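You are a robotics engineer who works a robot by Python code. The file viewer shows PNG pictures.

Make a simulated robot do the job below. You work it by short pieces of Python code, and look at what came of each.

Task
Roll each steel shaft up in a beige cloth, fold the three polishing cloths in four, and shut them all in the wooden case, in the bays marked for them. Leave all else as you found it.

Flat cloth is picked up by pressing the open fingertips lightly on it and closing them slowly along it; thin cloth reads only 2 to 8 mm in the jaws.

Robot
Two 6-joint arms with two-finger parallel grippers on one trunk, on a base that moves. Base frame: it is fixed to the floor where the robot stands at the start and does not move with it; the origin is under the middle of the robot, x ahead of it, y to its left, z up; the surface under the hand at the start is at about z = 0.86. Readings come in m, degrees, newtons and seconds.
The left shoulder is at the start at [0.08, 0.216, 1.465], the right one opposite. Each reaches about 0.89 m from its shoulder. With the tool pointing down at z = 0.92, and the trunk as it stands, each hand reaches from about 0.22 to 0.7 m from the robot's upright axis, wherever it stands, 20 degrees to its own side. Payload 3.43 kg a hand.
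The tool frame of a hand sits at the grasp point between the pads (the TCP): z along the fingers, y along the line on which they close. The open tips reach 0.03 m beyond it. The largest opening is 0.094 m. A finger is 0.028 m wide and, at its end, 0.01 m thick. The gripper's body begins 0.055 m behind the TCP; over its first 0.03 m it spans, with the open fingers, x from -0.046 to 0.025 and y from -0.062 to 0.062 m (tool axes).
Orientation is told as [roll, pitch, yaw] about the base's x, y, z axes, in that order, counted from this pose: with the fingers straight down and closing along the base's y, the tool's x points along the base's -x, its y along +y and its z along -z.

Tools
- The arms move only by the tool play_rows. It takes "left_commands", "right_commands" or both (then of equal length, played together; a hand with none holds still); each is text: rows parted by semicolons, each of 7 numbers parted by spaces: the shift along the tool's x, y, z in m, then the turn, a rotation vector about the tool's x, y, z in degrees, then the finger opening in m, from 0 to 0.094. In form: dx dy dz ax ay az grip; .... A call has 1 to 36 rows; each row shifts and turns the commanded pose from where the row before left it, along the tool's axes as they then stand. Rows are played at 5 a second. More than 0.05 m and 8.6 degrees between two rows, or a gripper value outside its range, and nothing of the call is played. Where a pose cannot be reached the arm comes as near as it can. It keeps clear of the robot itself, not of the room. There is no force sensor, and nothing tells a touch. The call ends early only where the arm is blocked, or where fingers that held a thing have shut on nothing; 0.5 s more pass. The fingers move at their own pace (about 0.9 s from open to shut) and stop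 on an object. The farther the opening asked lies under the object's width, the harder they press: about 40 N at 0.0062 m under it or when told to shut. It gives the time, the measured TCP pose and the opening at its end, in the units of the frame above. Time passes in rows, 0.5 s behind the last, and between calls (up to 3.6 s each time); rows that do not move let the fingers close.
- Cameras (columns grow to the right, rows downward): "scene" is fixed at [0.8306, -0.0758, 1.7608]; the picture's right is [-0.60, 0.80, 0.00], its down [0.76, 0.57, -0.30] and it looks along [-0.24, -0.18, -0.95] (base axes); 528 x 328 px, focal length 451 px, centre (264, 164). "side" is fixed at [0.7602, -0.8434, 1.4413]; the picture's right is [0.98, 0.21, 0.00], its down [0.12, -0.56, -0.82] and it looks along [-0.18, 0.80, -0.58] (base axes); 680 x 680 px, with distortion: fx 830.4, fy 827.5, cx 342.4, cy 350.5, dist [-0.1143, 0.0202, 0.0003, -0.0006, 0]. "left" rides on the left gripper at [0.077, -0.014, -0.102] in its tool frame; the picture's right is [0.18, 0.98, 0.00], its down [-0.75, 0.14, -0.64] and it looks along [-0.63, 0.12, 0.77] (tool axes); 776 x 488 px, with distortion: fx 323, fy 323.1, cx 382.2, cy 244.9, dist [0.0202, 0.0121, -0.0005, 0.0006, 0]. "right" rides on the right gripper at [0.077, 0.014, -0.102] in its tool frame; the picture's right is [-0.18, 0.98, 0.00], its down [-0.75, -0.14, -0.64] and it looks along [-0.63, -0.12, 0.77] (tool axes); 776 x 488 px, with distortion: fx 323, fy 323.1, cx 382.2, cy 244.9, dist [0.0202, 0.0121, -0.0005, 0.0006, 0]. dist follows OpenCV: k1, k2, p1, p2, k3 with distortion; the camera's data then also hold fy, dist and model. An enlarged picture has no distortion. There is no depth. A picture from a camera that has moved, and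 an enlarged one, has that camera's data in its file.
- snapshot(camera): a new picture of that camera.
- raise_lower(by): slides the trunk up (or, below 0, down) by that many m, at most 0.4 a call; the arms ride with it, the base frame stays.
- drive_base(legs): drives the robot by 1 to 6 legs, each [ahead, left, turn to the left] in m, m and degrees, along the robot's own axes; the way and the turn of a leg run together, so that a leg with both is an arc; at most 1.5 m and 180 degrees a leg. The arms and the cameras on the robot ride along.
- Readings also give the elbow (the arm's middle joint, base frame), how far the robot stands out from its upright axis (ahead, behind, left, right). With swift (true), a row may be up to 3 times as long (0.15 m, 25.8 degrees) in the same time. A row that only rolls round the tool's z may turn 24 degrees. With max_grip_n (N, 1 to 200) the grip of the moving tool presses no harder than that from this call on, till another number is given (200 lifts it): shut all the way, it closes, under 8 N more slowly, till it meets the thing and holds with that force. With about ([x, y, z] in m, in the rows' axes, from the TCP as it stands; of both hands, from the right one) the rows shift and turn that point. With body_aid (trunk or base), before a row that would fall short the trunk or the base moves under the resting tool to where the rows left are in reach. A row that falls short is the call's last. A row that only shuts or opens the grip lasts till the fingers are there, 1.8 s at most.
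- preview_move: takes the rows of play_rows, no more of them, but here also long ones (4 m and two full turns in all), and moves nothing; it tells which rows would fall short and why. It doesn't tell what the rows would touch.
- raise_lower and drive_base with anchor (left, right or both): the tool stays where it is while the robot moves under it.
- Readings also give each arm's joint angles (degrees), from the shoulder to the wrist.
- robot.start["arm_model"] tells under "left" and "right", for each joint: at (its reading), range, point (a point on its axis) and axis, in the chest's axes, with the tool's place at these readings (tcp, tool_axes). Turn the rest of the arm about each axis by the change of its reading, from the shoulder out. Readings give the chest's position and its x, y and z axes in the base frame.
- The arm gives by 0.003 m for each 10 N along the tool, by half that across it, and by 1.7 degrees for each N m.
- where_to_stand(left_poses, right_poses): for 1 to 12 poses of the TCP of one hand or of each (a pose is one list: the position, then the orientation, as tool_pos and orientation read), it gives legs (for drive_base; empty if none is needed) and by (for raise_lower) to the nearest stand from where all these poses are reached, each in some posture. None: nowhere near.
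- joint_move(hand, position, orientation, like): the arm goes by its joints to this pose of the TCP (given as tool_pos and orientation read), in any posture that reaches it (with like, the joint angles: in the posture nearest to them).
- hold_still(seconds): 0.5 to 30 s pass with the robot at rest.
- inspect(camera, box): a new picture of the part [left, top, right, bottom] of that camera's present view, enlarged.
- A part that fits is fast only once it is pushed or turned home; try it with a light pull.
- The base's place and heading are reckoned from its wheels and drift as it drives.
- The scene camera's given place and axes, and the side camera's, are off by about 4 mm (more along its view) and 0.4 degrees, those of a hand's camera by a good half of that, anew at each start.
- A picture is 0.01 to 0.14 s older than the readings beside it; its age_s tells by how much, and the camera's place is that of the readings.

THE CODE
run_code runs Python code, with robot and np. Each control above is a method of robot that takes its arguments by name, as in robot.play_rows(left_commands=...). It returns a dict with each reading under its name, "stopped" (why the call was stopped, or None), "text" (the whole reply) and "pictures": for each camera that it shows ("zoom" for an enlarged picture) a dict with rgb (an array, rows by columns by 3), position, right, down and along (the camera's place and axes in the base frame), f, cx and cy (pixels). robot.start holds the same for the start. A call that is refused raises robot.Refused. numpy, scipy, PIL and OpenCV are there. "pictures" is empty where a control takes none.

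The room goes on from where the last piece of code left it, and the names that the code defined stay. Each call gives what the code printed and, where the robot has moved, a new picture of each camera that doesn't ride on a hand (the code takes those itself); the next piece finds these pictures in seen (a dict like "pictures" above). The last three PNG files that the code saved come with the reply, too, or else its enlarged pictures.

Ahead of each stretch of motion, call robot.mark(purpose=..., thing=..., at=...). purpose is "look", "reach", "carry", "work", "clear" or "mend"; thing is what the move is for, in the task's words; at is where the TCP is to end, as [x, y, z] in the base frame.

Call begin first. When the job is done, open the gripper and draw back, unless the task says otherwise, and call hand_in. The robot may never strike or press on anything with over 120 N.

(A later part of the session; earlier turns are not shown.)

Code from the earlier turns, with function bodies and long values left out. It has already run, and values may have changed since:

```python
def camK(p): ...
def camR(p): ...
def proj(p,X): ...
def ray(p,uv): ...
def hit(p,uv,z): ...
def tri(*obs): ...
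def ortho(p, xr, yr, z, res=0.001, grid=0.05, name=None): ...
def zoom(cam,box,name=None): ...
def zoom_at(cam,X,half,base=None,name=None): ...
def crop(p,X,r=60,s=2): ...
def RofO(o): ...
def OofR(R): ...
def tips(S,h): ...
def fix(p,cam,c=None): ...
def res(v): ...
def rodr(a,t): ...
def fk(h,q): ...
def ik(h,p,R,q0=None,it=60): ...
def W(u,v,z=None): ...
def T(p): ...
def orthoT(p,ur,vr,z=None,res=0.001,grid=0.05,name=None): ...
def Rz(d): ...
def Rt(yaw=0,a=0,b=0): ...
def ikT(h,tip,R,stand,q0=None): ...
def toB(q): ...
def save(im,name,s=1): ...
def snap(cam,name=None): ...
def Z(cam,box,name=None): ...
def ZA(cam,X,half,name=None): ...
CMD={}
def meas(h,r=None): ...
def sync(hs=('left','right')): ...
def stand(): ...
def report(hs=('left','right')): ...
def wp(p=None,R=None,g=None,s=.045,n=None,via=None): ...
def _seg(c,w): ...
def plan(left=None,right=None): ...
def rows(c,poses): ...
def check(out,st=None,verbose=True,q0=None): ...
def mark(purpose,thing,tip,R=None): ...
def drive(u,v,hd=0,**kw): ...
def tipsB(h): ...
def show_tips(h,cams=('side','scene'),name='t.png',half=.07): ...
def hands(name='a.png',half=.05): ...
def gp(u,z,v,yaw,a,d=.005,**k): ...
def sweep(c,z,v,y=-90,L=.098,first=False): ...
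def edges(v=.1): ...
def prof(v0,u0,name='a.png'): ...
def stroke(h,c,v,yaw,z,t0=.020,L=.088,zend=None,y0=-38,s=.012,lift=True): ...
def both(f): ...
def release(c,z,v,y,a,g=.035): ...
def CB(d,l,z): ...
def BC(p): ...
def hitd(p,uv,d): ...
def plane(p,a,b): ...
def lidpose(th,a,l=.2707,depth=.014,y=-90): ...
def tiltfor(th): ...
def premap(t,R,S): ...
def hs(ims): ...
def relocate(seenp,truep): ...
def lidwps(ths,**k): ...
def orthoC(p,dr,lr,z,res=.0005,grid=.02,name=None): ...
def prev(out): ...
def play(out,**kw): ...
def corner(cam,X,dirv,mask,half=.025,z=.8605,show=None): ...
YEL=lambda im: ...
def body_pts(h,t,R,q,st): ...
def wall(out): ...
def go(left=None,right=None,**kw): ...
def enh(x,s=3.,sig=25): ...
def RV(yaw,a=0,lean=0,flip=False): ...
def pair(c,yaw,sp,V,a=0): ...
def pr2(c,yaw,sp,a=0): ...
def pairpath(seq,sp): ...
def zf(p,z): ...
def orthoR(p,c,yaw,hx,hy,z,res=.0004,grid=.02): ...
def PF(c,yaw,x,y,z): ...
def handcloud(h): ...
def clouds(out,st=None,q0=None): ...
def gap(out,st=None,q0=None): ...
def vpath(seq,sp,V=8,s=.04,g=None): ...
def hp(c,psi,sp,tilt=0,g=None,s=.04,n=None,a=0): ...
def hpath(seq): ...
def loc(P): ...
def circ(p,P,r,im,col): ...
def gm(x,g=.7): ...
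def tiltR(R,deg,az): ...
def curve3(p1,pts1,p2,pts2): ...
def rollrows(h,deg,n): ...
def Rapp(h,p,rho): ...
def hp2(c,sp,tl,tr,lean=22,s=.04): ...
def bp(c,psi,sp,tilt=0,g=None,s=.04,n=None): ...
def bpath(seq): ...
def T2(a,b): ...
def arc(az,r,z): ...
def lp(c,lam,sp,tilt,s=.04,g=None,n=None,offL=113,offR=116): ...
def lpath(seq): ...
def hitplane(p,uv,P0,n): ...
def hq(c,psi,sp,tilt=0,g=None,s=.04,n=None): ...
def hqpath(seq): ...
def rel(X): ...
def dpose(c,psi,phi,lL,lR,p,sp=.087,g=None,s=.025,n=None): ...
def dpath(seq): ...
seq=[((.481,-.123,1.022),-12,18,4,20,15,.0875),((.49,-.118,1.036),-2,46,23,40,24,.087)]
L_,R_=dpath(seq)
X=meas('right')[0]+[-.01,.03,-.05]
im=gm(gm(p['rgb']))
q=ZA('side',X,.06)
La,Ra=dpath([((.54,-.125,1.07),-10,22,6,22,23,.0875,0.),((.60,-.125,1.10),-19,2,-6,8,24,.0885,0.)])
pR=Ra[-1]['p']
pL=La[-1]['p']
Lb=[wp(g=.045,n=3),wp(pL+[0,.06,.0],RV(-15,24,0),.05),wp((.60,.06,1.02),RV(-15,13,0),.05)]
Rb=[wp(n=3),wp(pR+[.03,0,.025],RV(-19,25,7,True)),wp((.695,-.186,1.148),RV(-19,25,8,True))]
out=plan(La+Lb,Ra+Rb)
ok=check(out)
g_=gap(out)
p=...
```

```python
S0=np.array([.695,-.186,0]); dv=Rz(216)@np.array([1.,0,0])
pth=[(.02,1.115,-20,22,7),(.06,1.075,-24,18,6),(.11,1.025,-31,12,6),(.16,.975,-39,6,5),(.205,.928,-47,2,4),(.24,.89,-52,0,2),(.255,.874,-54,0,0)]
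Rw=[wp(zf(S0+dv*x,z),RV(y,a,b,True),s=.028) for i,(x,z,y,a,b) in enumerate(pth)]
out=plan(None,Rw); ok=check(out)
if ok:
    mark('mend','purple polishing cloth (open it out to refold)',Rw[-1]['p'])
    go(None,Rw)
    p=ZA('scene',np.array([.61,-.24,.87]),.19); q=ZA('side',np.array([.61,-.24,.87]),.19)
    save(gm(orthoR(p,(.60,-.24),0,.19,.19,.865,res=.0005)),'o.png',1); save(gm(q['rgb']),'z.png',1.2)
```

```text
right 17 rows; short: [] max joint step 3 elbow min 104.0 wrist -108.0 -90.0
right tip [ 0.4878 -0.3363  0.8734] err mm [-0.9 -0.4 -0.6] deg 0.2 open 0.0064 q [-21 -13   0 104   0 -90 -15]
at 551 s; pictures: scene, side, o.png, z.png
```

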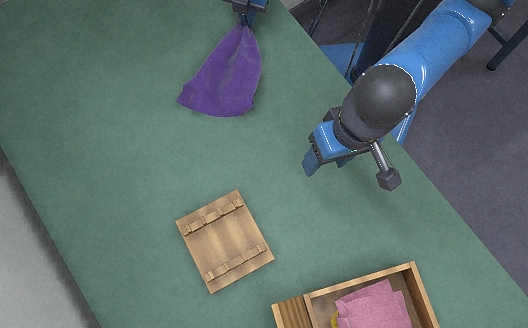

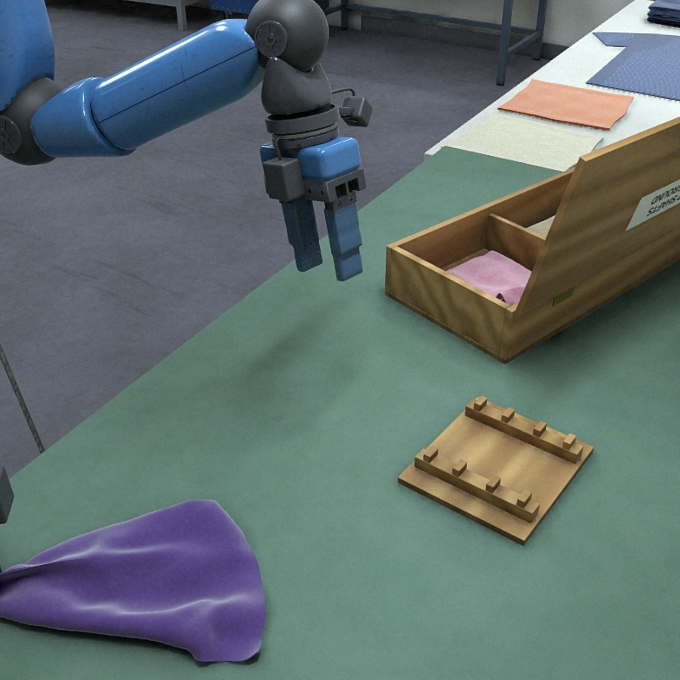

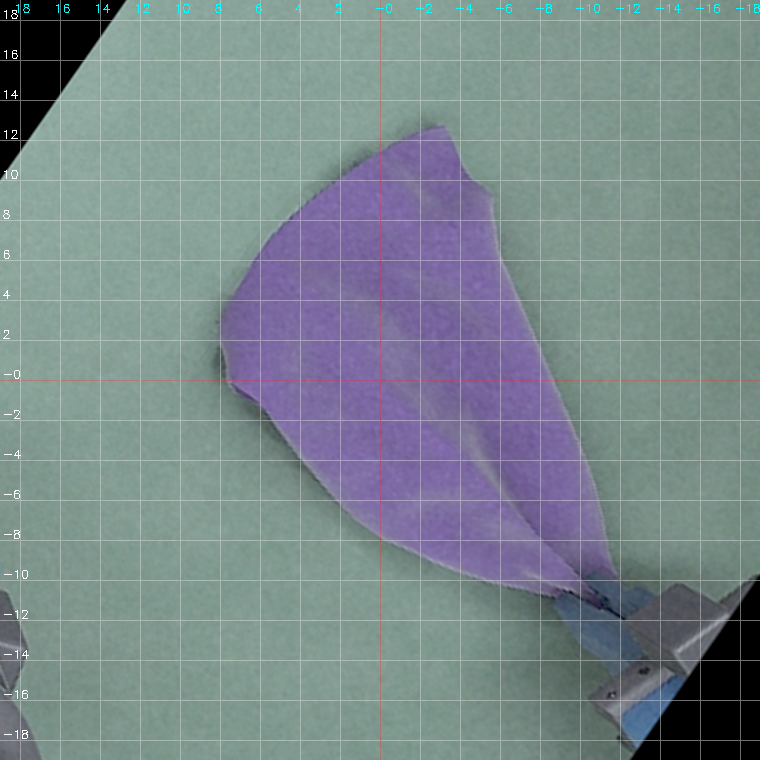

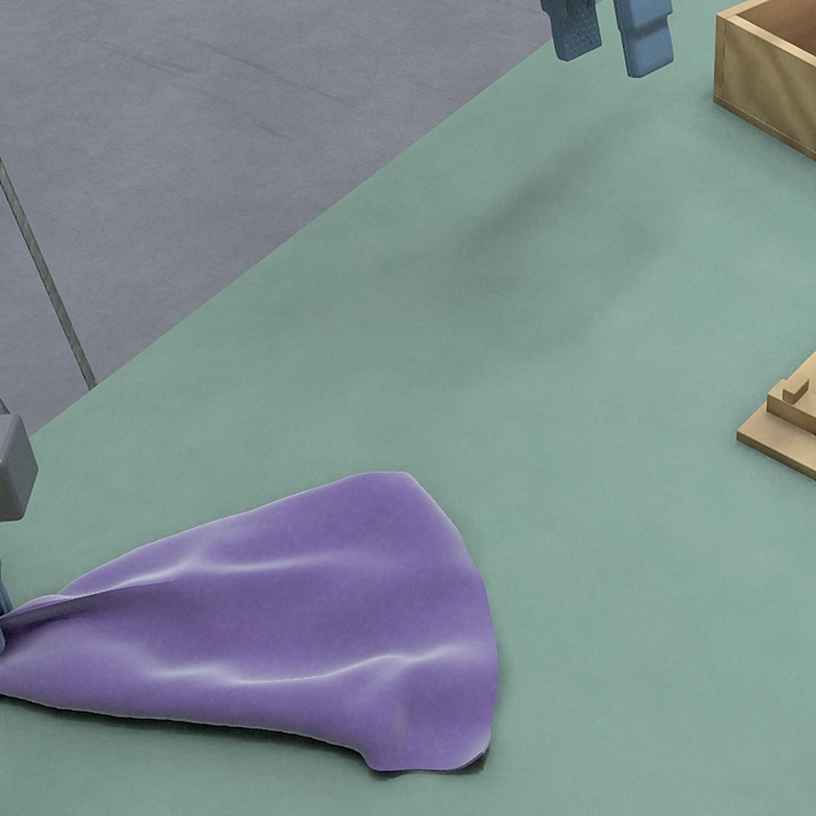

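```python
Lw=[wp((.645,-.08,.96),RV(-35,4,0),.052),wp((.672,-.205,.905),RV(-52,0,0),.052)]
out=plan(Lw,None); ok=check(out); print(gap(out))
if ok:
    mark('mend','purple polishing cloth (middle of its far edge)',Lw[-1]['p'])
    go(Lw,None)
    X=np.array([.685,-.205,.865])
    pl=ZA('left',X,.10); save(gm(pl['rgb']),'h.png',1.7)
    q=ZA('side',X,.11); save(gm(q['rgb']),'z.png',1.2)
    pl=snap('left'); sc=ZA('scene',X,.14)
    save(np.vstack([gm(orthoR(x,X,38,.06,.14,.863,res=.00025,grid=.01)) for x in (pl,q)]),'o.png',1)
```

```text
left 8 rows; short: [] max joint step 9 elbow min 69.0 wrist -104.0 -90.0
[0.279 0.253 0.228 0.201 0.178 0.155 0.132 0.11 ]
left tip [ 0.6713 -0.2051  0.9056] err mm [-0.7 -0.1  0.6] deg 0.4 open 0.0529 q [ -25   21    0   69    0  -90 -117]
at 554 s; pictures: scene, side, h.png, z.png, o.png
```

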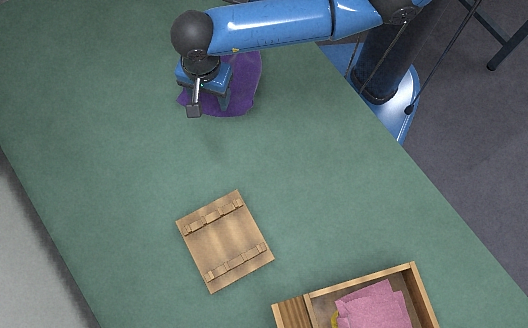

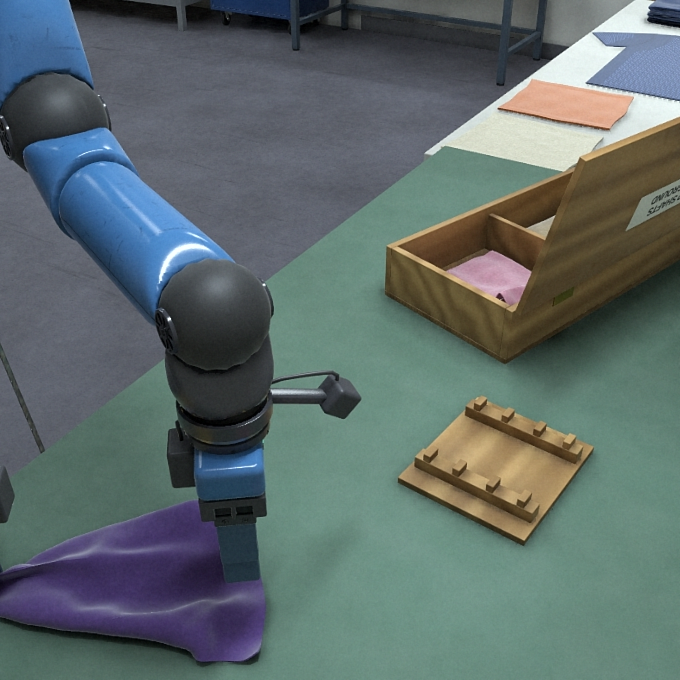

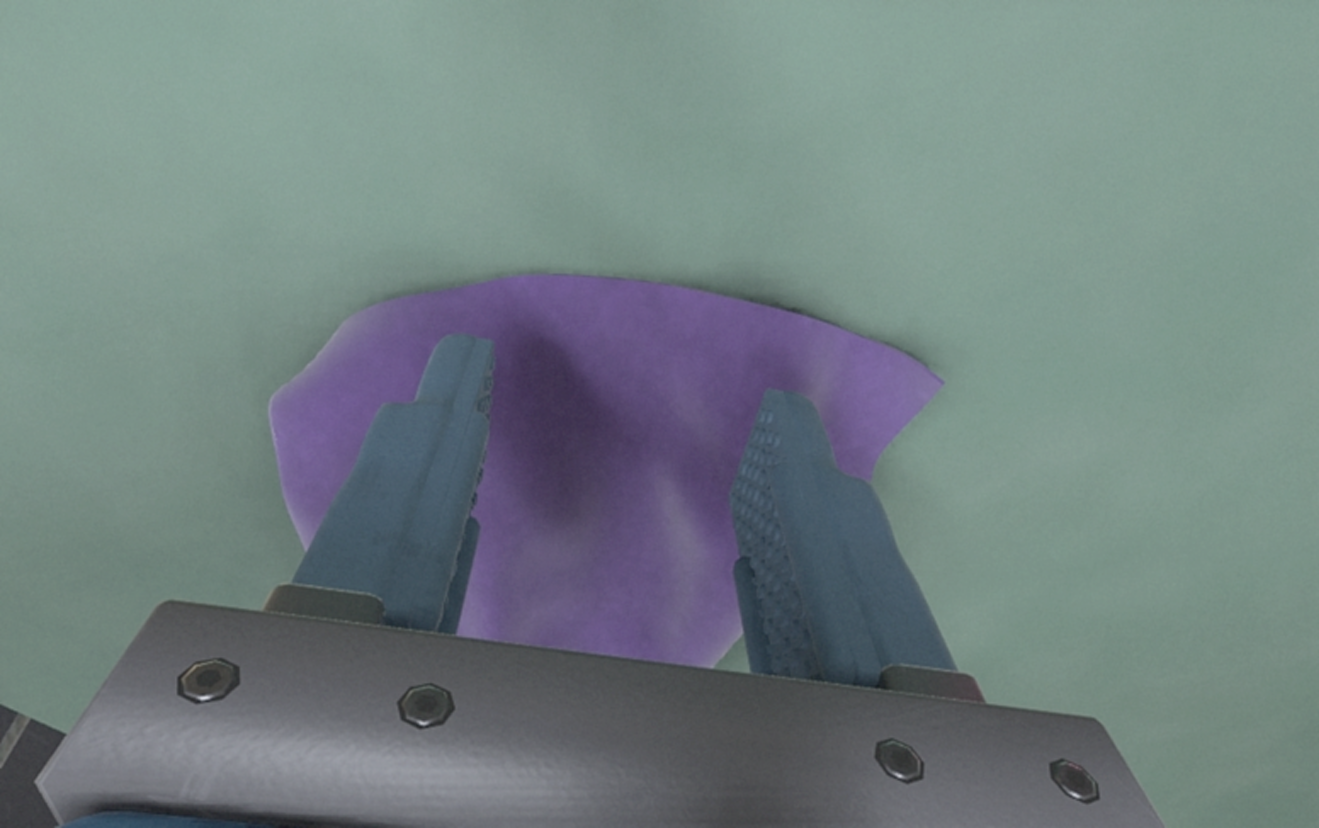

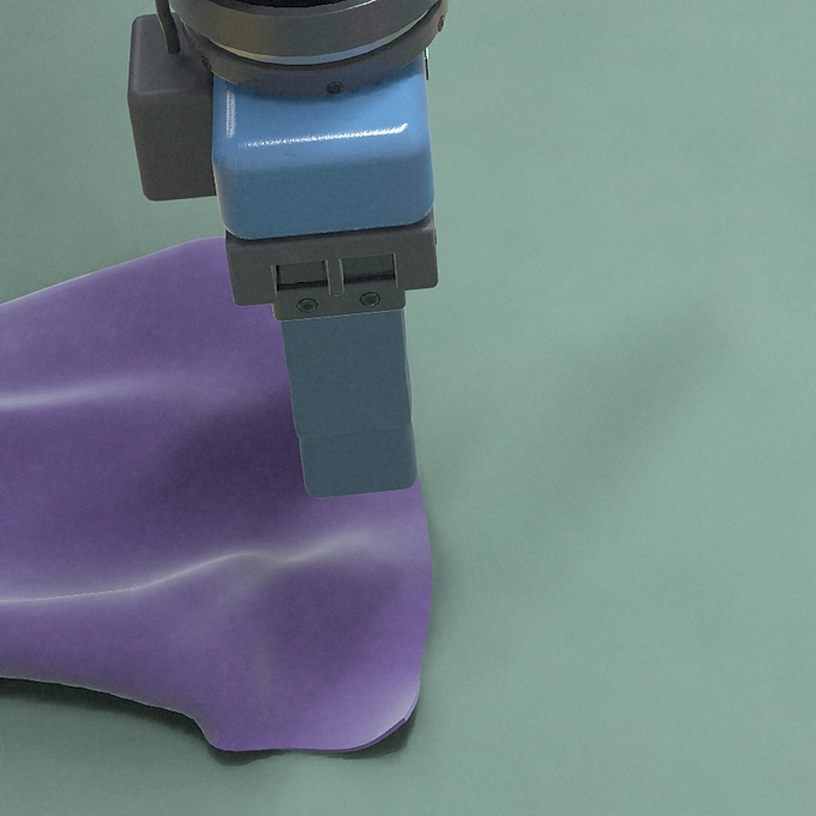

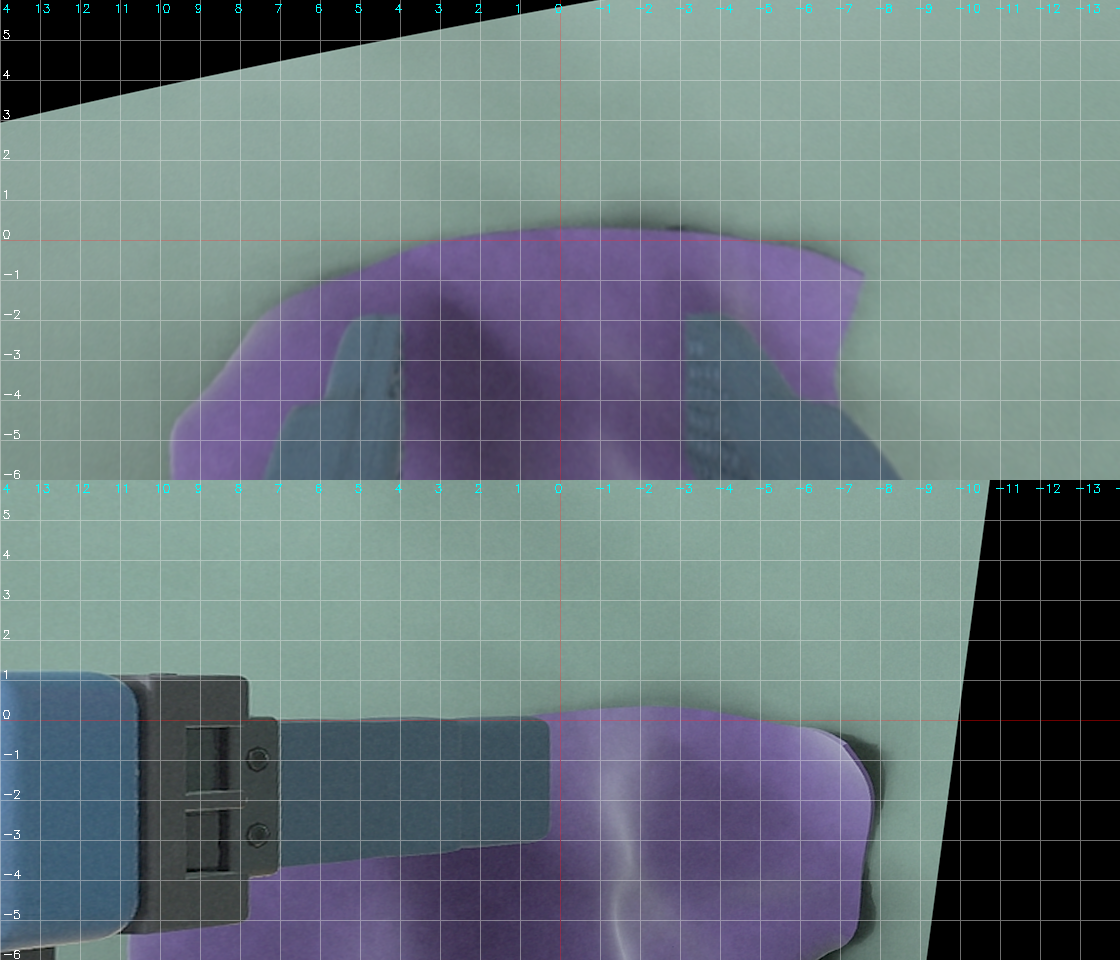

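```python
sync(['left']); CMD['left'][2]=.052
Pc=PF(X,38,-.0165,-.036,0); print(Pc, np.linalg.norm((Pc-meas('right')[0])[:2]))
tr0=CMD['right'][0].copy(); e_=(Pc-zf(tr0,0))/np.linalg.norm(Pc-zf(tr0,0))
Lw=[wp(zf(Pc,.88),RV(-57,0,0),.052,s=.02),wp(zf(Pc,.867),n=2),wp(zf(Pc,.8597),n=2),wp(g=0.,n=8),wp(n=1)]
Rw=[wp(tr0+e_*.01),wp(),wp(),wp(),wp()]
def lp2(c,lam,sp,tilt,s=.04,g=None,n=None,off=72):
    c=np.array(c,float); e=Rz(lam)@np.array([1.,0,0])
    return wp(c+e*sp/2,tiltR(RV(lam-off,0,0),tilt,-15),g,s=s,n=n),wp(c-e*sp/2,tiltR(RV(lam-off,0,0,True),tilt*1.15,35),g,s=s,n=n)
def lpath2(seq):
    z=[lp2(*q) for q in seq]; return [a for a,b in z],[b for a,b in z]
c0=(Pc+zf(tr0+e_*.01,0))/2; cS=np.array([.535,-.125,0]); cE2=np.array([.61,-.35,0]); d2=(cE2-cS)/np.linalg.norm(cE2-cS); print(np.linalg.norm(cE2-cS))
up=[(zf(c0,.895),24,.218,0,.03),(zf(.75*c0+.25*cS,.985),24,.216,8,.04),(zf(.35*c0+.65*cS,1.065),23,.215,17,.04),(zf(cS,1.095),22,.215,21,.03)]
dn=[(.02,1.068,22,18),(.072,1.035,21,14),(.12,.995,20,9),(.168,.95,20,5),(.208,.905,20,3),(.232,.877,20,2),(.238,.870,20,2)]
Lu,Ru=lpath2(up); Ld,Rd=lpath2([(zf(cS+d2*x,z),lam,.215,a,.025) for x,z,lam,a in dn])
out=plan(Lw+Lu+Ld,Rw+Ru+Rd); ok=check(out); print(gap(out))
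```

```text
[ 0.6942 -0.2435  0.    ] 0.2256807498548308
0.23717082451262841
left 44 rows; short: [(43, 0.004)] max joint step 17 elbow min 7.0 wrist -108.0 -56.0
right 44 rows; short: [] max joint step 7 elbow min 102.0 wrist -106.0 -88.0
[0.099 0.091 0.084 0.083 0.083 0.083 0.083 0.083 0.083 0.083 0.083 0.083
 0.083 0.083 0.083 0.083 0.083 0.083 0.089 0.093 0.095 0.088 0.083 0.075
 0.066 0.057 0.048 0.052 0.057 0.062 0.068 0.072 0.075 0.078 0.081 0.086
 0.089 0.088 0.089 0.09  0.09  0.092 0.096 0.104]
at 554 s; pictures: none, as the robot has not moved
```

```python
cS=np.array([.52,-.09,0]); cE2=np.array([.585,-.318,0]); d2=(cE2-cS)/np.linalg.norm(cE2-cS); print(np.linalg.norm(cE2-cS))
up=[(zf(c0,.895),24,.218,0,.03),(zf(.75*c0+.25*cS,.985),24,.216,8,.04),(zf(.35*c0+.65*cS,1.065),25,.215,17,.04),(zf(cS,1.095),25,.215,21,.03)]
dn=[(.02,1.068,25,18),(.072,1.035,24,14),(.12,.995,23,9),(.168,.95,22,6),(.208,.905,22,4),(.232,.877,22,4),(.238,.870,22,4)]
Lu,Ru=lpath2(up); Ld,Rd=lpath2([(zf(cS+d2*x,z),lam,.215,a,.025) for x,z,lam,a in dn])
out=plan(Lw+Lu+Ld,Rw+Ru+Rd); ok=check(out); g_=gap(out); print(g_.min())
if ok and g_.min()>.02:
    mark('mend','purple polishing cloth (take its corner)',zf(Pc,.86))
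    go(Lw,Rw)
    pl=snap('left'); save(gm(pl['rgb']),'h.png',1)
```

```text
0.23708437316702252
left 44 rows; short: [] max joint step 15 elbow min 43.0 wrist -109.0 -74.0
right 44 rows; short: [] max joint step 7 elbow min 102.0 wrist -107.0 -84.0
0.039
left tip [ 0.6959 -0.2442  0.8618] err mm [ 1.8 -0.7  2.1] deg 0.2 open 0.0025 q [ -28   32    0   43    0  -75 -120]
right tip [ 0.4972 -0.3319  0.8739] err mm [-0.6 -0.1 -0.1] deg 0.3 open 0.0064 q [-21 -12   0 102   0 -91 -14]
at 560 s; pictures: scene, side, h.png
```

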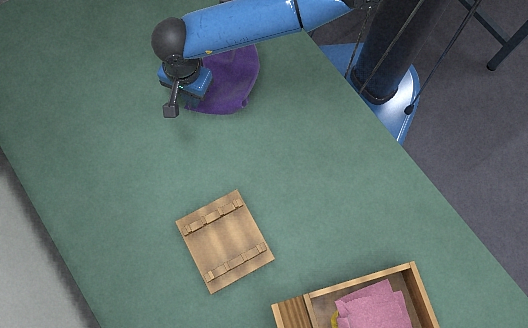

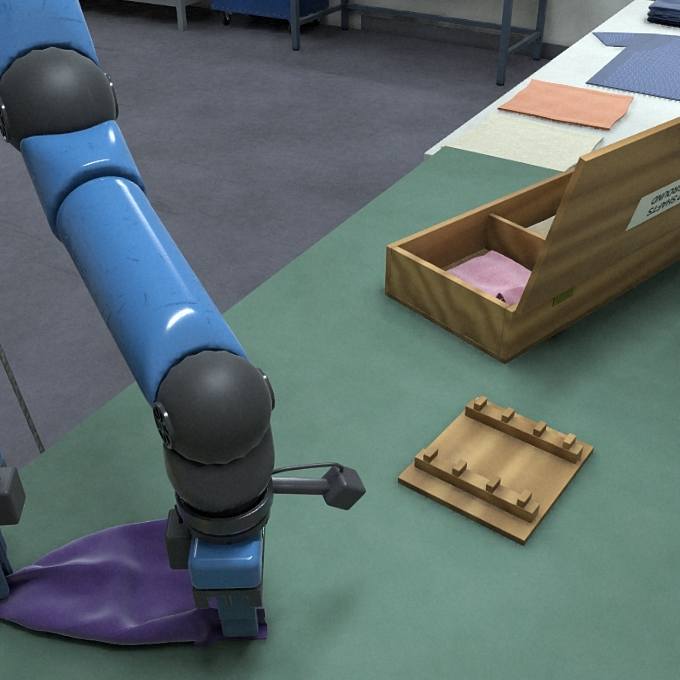

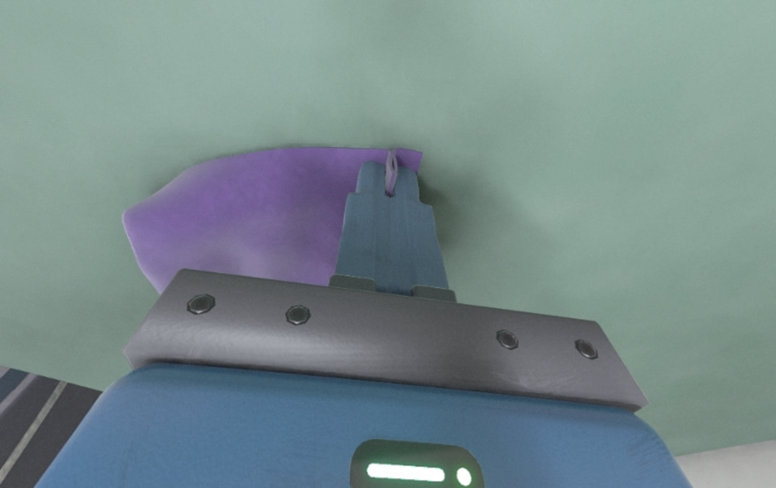

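```python
mark('mend','purple polishing cloth (lay it open)',zf(cE2,.87))
go(Lu+Ld,Ru+Rd)
pl=snap('left'); p=ZA('scene',np.array([.58,-.24,.87]),.2); q=ZA('side',np.array([.58,-.24,.87]),.2)
save(np.hstack([gm(orthoR(p,(.56,-.24),0,.19,.19,.863,res=.0005)),gm(orthoR(q,(.56,-.24),0,.19,.19,.863,res=.0005))]),'o.png',1); save(gm(pl['rgb']),'h.png',1)
```

```text
left 28 rows; short: [] max joint step 15 elbow min 49.0 wrist -109.0 -74.0
right 28 rows; short: [] max joint step 7 elbow min 104.0 wrist -107.0 -84.0
Traceback (most recent call last):
  File "code227", line 2, in <module>
    go(Lu+Ld,Ru+Rd)
    ~~^^^^^^^^^^^^^
  File "code90", line 31, in go
    return _go(left,right,**kw)
  File "code81", line 14, in go
    if 'every row is in reach' not in tx: check(out); raise RuntimeError(tx)
                                                      ^^^^^^^^^^^^^^^^^^^^^^
RuntimeError: right hand would fall short: row 11 (row 11: the arm would meet the robot's body; short by 0.026 m and 2.0 degrees; another posture of the arm reaches the last pose; with body_aid the robot looks for a place from which the rows are in reach)
at 560 s; pictures: scene, side
```

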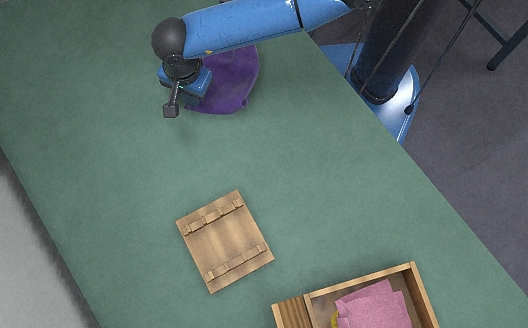

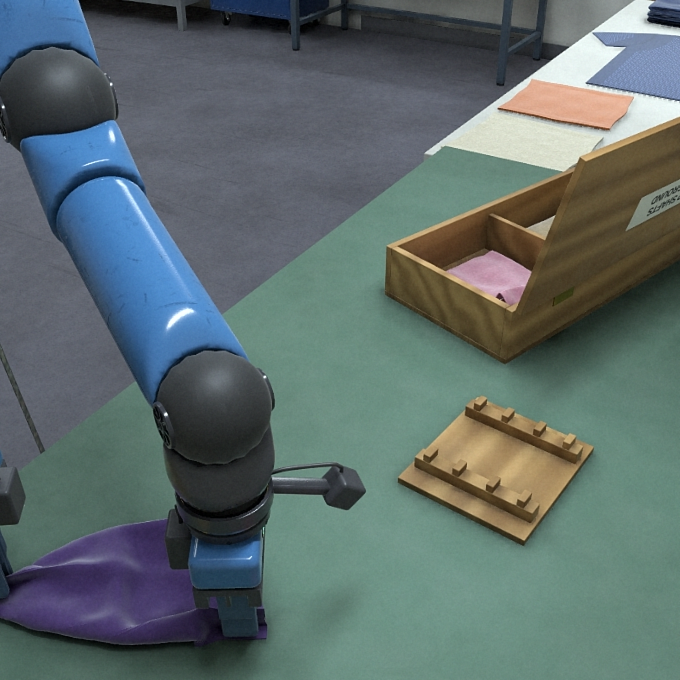

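```python
cS=np.array([.572,-.09,0]); cE2=np.array([.583,-.325,0]); d2=(cE2-cS)/np.linalg.norm(cE2-cS); print(np.linalg.norm(cE2-cS))
up=[(zf(c0,.895),23,.218,0,.03),(zf(.75*c0+.25*cS,.985),20,.216,8,.04),(zf(.35*c0+.65*cS,1.065),16,.215,16,.04),(zf(cS,1.095),13,.215,19,.03)]
dn=[(.02,1.068,13,17),(.072,1.035,13,13),(.12,.995,13,9),(.168,.95,14,6),(.206,.905,15,4),(.229,.877,15,4),(.235,.870,15,4)]
Lu,Ru=lpath2(up); Ld,Rd=lpath2([(zf(cS+d2*x,z),lam,.215,a,.025) for x,z,lam,a in dn])
out=plan(Lu+Ld,Ru+Rd); ok=check(out); g_=gap(out); print(g_.min()); tx=prev(out); print(tx)
if ok and g_.min()>.015 and 'every row' in tx:
    mark('mend','purple polishing cloth (lay it open)',zf(cE2,.87))
    go(Lu+Ld,Ru+Rd)
    pl=snap('left'); p=ZA('scene',np.array([.58,-.24,.87]),.2); q=ZA('side',np.array([.58,-.24,.87]),.2)
    save(np.hstack([gm(orthoR(p,(.56,-.24),0,.19,.19,.863,res=.0005)),gm(orthoR(q,(.56,-.24),0,.19,.19,.863,res=.0005))]),'o.png',1); save(gm(pl['rgb']),'h.png',1)
```

```text
0.23525730594393876
left 28 rows; short: [] max joint step 14 elbow min 44.0 wrist -109.0 -72.0
right 28 rows; short: [] max joint step 7 elbow min 104.0 wrist -109.0 -84.0
0.001
every row is in reach
at 560 s; pictures: scene, side
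```

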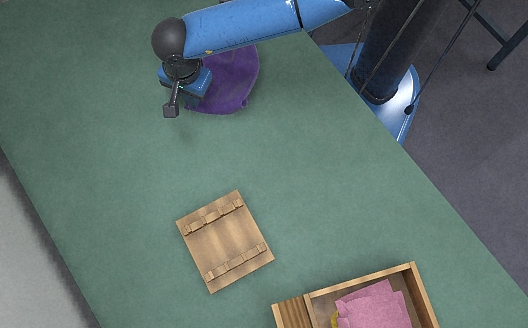

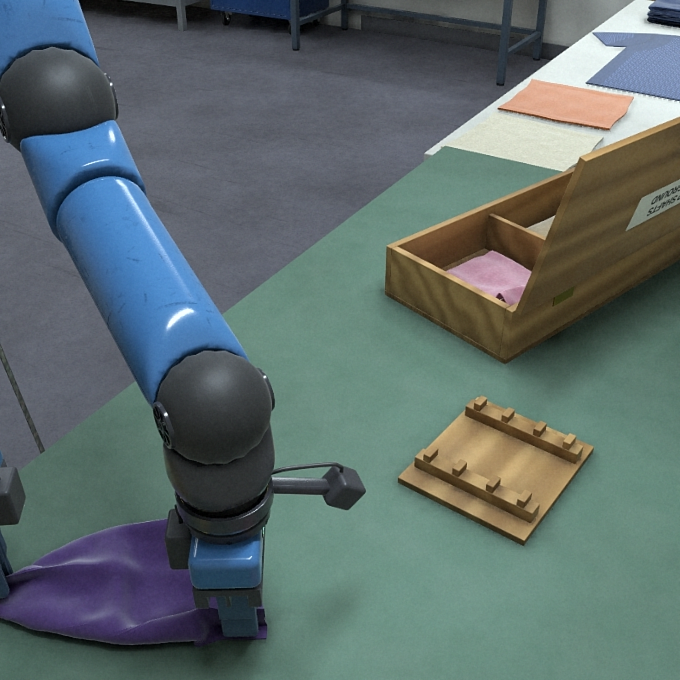

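```python
for lamS,cS in ((22,(.575,-.10)),(25,(.58,-.10)),(25,(.585,-.11))):
    cS=np.array([*cS,0]); cE2=np.array([.583,-.325,0]); D_=np.linalg.norm(cE2-cS); d2=(cE2-cS)/D_
    up=[(zf(c0,.895),24,.218,0,.03),(zf(.75*c0+.25*cS,.985),24,.216,8,.04),(zf(.35*c0+.65*cS,1.065),lamS,.215,16,.04),(zf(cS,1.095),lamS,.215,19,.03)]
    dn=[(.02,1.068,lamS-1,17),(.072,1.035,lamS-5,13),(.12,.995,16,9),(.165,.95,14,6),(D_-.027,.905,14,4),(D_-.006,.877,14,4),(D_,.870,14,4)]
    Lu,Ru=lpath2(up); Ld,Rd=lpath2([(zf(cS+d2*x,z),lam,.215,a,.025) for x,z,lam,a in dn])
    out=plan(Lu+Ld,Ru+Rd); ok=check(out); g_=gap(out); tx=prev(out); print(lamS,D_,g_.min(),tx)
    if ok and g_.min()>.018 and 'every row' in tx:
        mark('mend','purple polishing cloth (lay it open)',zf(cE2,.87))
        go(Lu+Ld,Ru+Rd)
        pl=snap('left'); p=ZA('scene',np.array([.58,-.24,.87]),.2); q=ZA('side',np.array([.58,-.24,.87]),.2)
        save(np.hstack([gm(orthoR(p,(.56,-.24),0,.19,.19,.863,res=.0005)),gm(orthoR(q,(.56,-.24),0,.19,.19,.863,res=.0005))]),'o.png',1); save(gm(pl['rgb']),'h.png',1)
        break
```

```text
left 28 rows; short: [] max joint step 14 elbow min 43.0 wrist -109.0 -72.0
right 28 rows; short: [] max joint step 6 elbow min 104.0 wrist -108.0 -84.0
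22 0.22514217730136662 0.032 every row is in reach
left tip [ 0.6873 -0.2991  0.8702] err mm [ 0.  -0.1  0.2] deg 0.5 open 0.0025 q [ -34   32    0   44   -1  -72 -114]
right tip [ 0.4783 -0.3506  0.8705] err mm [-0.4  0.4  0.5] deg 0.4 open 0.0031 q [-18 -19   0 107   1 -84 -14]
at 567 s; pictures: scene, side, o.png, h.png
```

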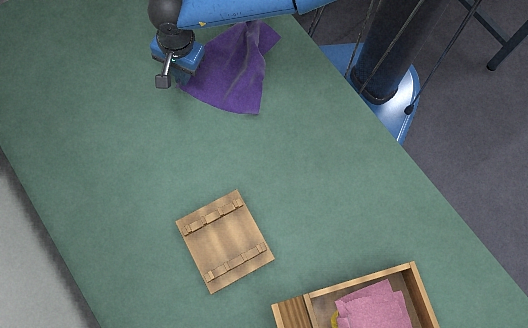

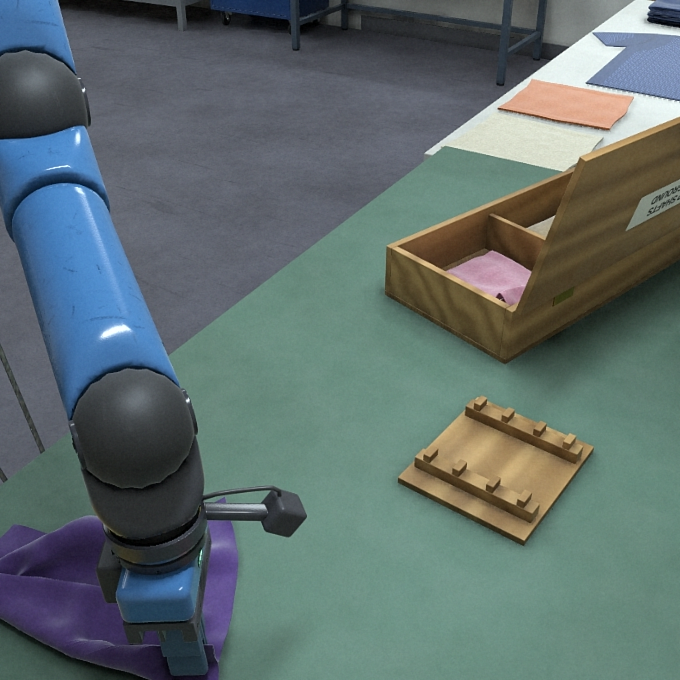

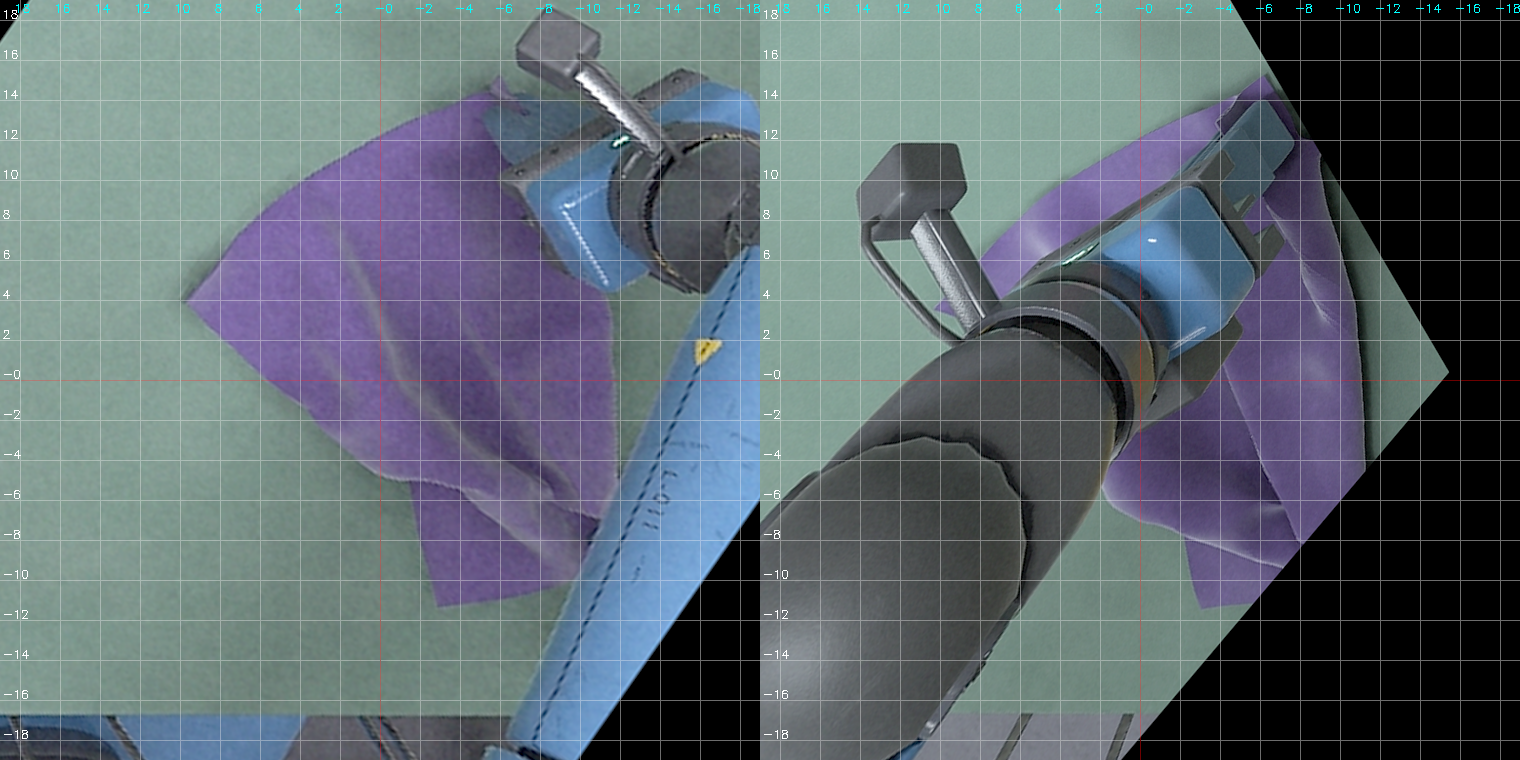

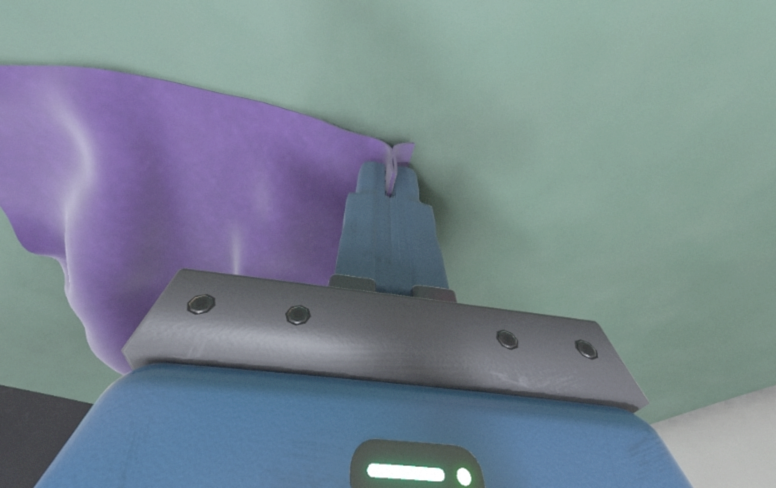

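```python
ye=-61.; ML=np.array([.676,-.229,0])+Rz(ye+90)@np.array([-.017,0,0]); print(ML)
t0=CMD['left'][0].copy(); a_=Rz(-58)@np.array([1.,0,0])
Lw=[wp(t0,g=.01,n=1),wp(t0+a_*.012+[0,0,.003],g=.04,n=3),wp(t0+a_*.01+[-.003,0,.028],g=.045,n=2),wp(zf(ML,.892),RV(ye,0,-2),.052,s=.03)]
out=plan(Lw,None); ok=check(out); print(gap(out))
if ok:
    mark('mend','purple polishing cloth (middle of its far edge)',zf(ML,.89))
    go(Lw,None)
    pl=snap('left'); q=ZA('side',zf(ML,.865),.15); p=ZA('scene',zf(ML,.865),.15)
    save(np.vstack([gm(orthoR(x,ML,ye+90,.05,.15,.8615,res=.00025,grid=.01)) for x in (pl,q,p)]),'o.png',1)
```

```text
[ 0.6611 -0.2372  0.    ]
left 9 rows; short: [] max joint step 6 elbow min 38.0 wrist -87.0 -70.0
[0.088 0.087 0.087 0.087 0.087 0.088 0.098 0.111 0.124]
left tip [ 0.6605 -0.2376  0.8916] err mm [-0.6 -0.4 -0.4] deg 0.1 open 0.0529 q [ -28   23    0   63    2  -87 -123]
at 570 s; pictures: scene, side, o.png
```

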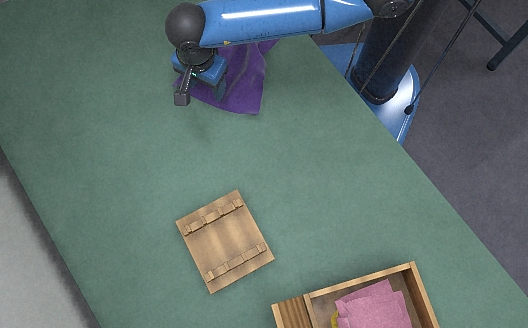

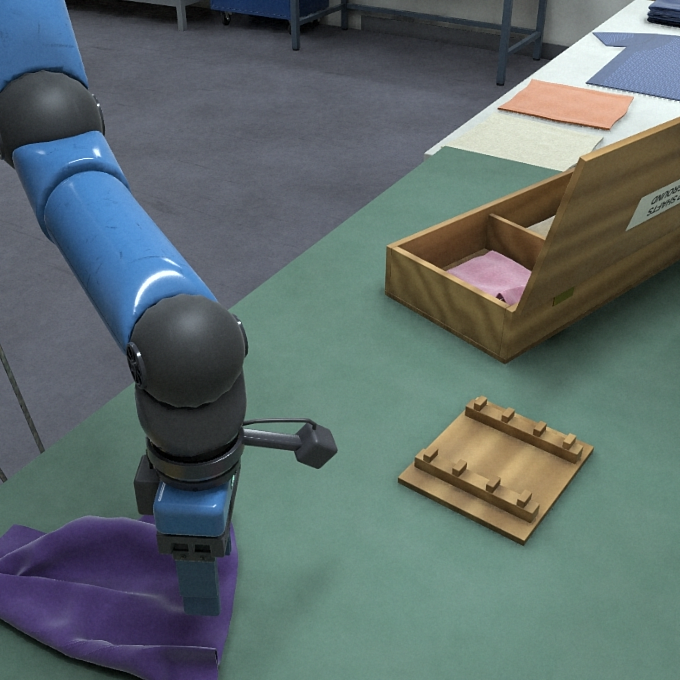

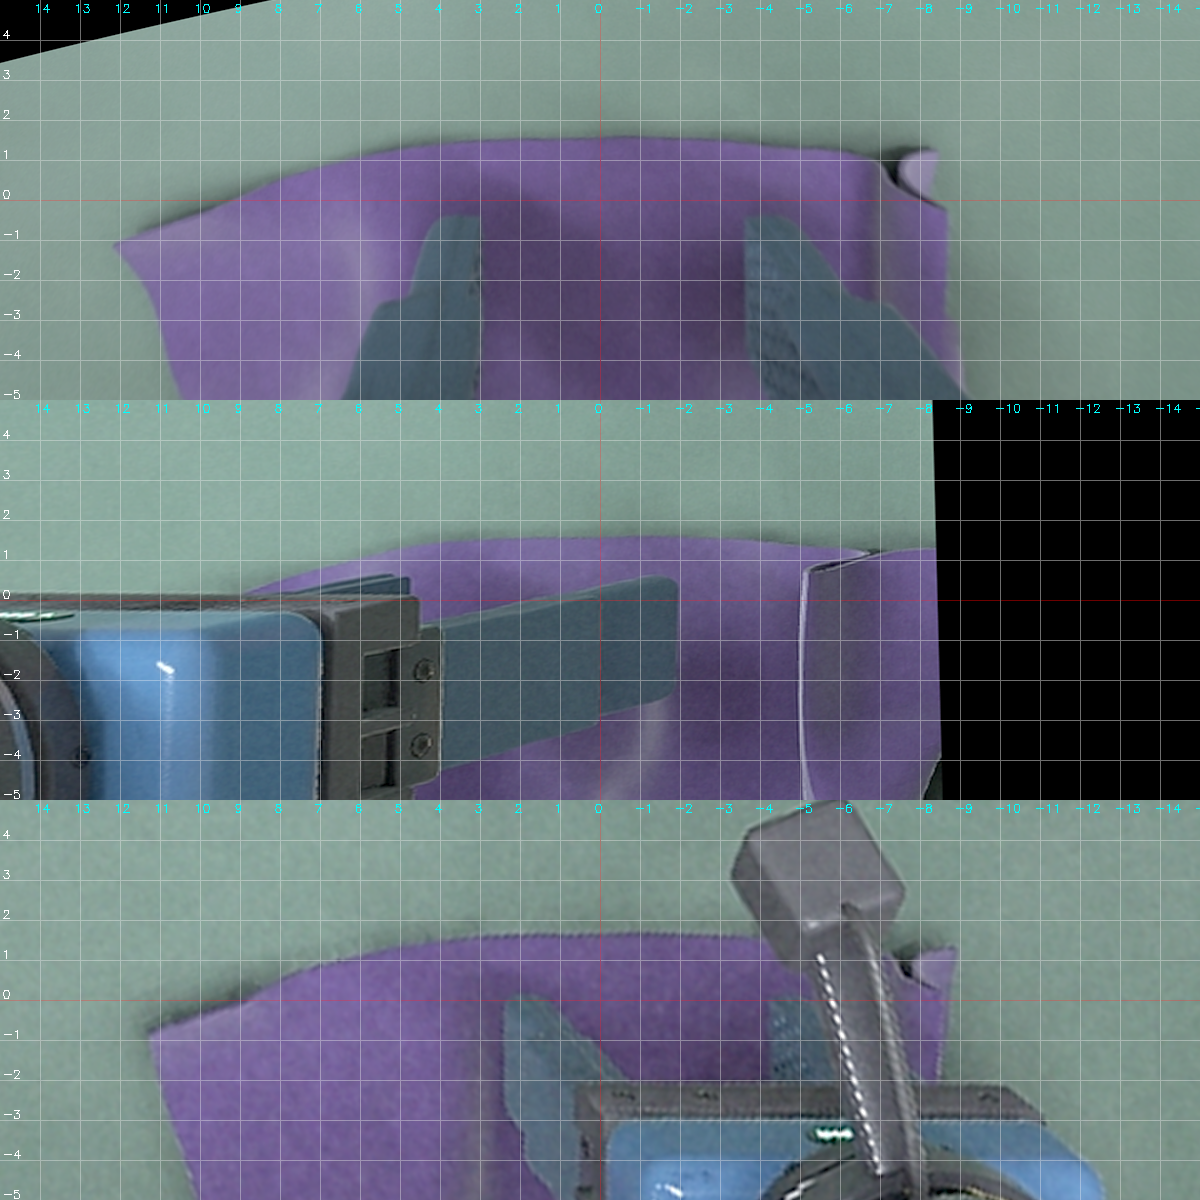

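```python
ML2=PF(ML,ye+90,-.003,.0065,0)
Lw=[wp(zf(ML2,.868),RV(ye,0,-1),.052,s=.012),wp(zf(ML2,.8598),n=2),wp(n=1),wp(g=0.,n=10),wp(n=1)]
mark('mend','purple polishing cloth (middle of its far edge)',zf(ML2,.86))
go(Lw,None)
pl=snap('left'); q=ZA('side',zf(ML,.865),.15); p=ZA('scene',zf(ML,.865),.15)
save(np.vstack([gm(orthoR(x,ML,ye+90,.05,.15,.8615,res=.00025,grid=.01)) for x in (pl,p)]),'o.png',1)
D=(meas('left')[0]-meas('right')[0]); print(np.linalg.norm(D[:2]),np.degrees(np.arctan2(D[1],D[0])))
```

```text
left tip [ 0.6557 -0.234   0.8623] err mm [ 0.3 -0.9  2.5] deg 0.3 open 0.0083 q [ -28   22    0   58    1  -81 -123]
0.2127670661625349 33.37374119270886
at 575 s; pictures: scene, side, o.png
```

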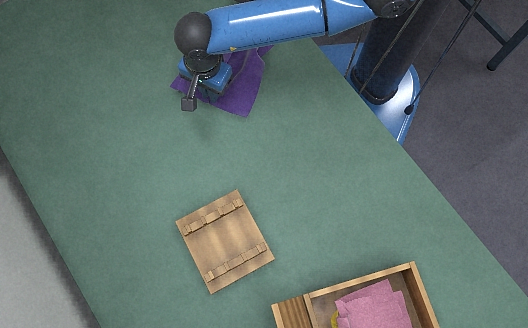

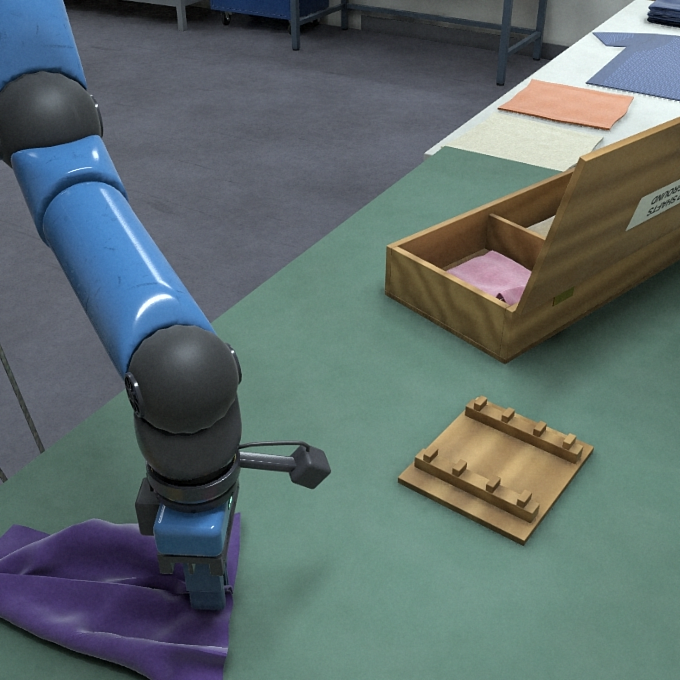

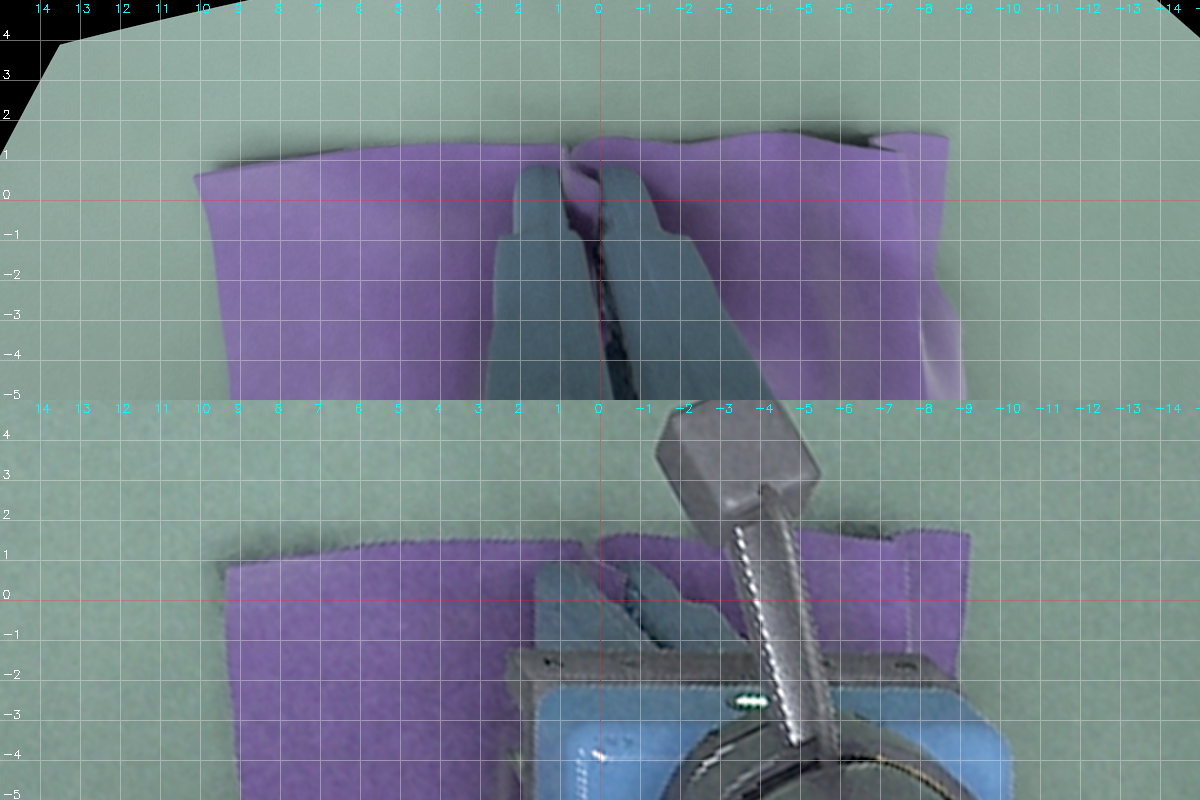

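```python
def hq2(c,psi,sp,tilt=0,g=None,s=.04,n=None):
    c=np.array(c,float); e=Rz(psi)@np.array([0,1.,0])
    return wp(c+e*sp/2,tiltR(RV(psi,0,0),tilt,-10),g,s=s,n=n),wp(c-e*sp/2,tiltR(RV(psi,0,0,True),tilt,20),g,s=s,n=n)
def hq2path(seq):
    z=[hq2(*q) for q in seq]; return [a for a,b in z],[b for a,b in z]
c0=(meas('left')[0]+meas('right')[0])/2
F=np.array([.592,-.215,0]); ps7=-60.; hang=PF(F,ps7,-.14,0,1.002)
seq=[(zf(c0+[-.002,.003,0],.89),-57,.213,1,None,.02),(zf(.75*c0+.25*hang,.96),-58,.214,4,None,.03),(zf(.35*c0+.65*hang,1.003),-59,.214,7,None,.03),(hang,ps7,.214,7,None,.025)]
L_,R_=hq2path(seq)
lay=[(.127,.979,6),(.096,.960,4),(.060,.934,2.5),(.029,.903,1),(.008,.878,0),(-.004,.867,0)]
L2,R2=hq2path([(PF(F,ps7,-x,0,z),ps7,.214,a,None,.016) for x,z,a in lay])
out=plan(L_+L2,R_+R2); ok=check(out); g_=gap(out); tx=prev(out); print(g_.min(),tx)
if ok and g_.min()>.015 and 'every row' in tx:
    mark('mend','purple polishing cloth (first fold anew)',hang)
    go(L_,R_)
    pl=snap('left'); pr=snap('right')
    save(gm(np.hstack([pl['rgb'],pr['rgb']])),'h.png',1)
    p=ZA('side',hang+[0,0,-.06],.15); save(gm(p['rgb']),'z.png',1.2)
```

```text
left 28 rows; short: [] max joint step 8 elbow min 60.0 wrist -106.0 -82.0
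right 28 rows; short: [] max joint step 5 elbow min 97.0 wrist -108.0 -88.0
0.026 every row is in reach
left tip [ 0.614  -0.0399  1.0012] err mm [-0.6  0.4 -0.8] deg 0.3 open 0.0029 q [  -5    1    0  112    1 -106 -145]
right tip [ 0.428  -0.147   1.0013] err mm [-1.4  0.2 -0.7] deg 0.4 open 0.0029 q [ -60   -3    0  117   -5 -108   28]
at 581 s; pictures: scene, side, h.png, z.png
```

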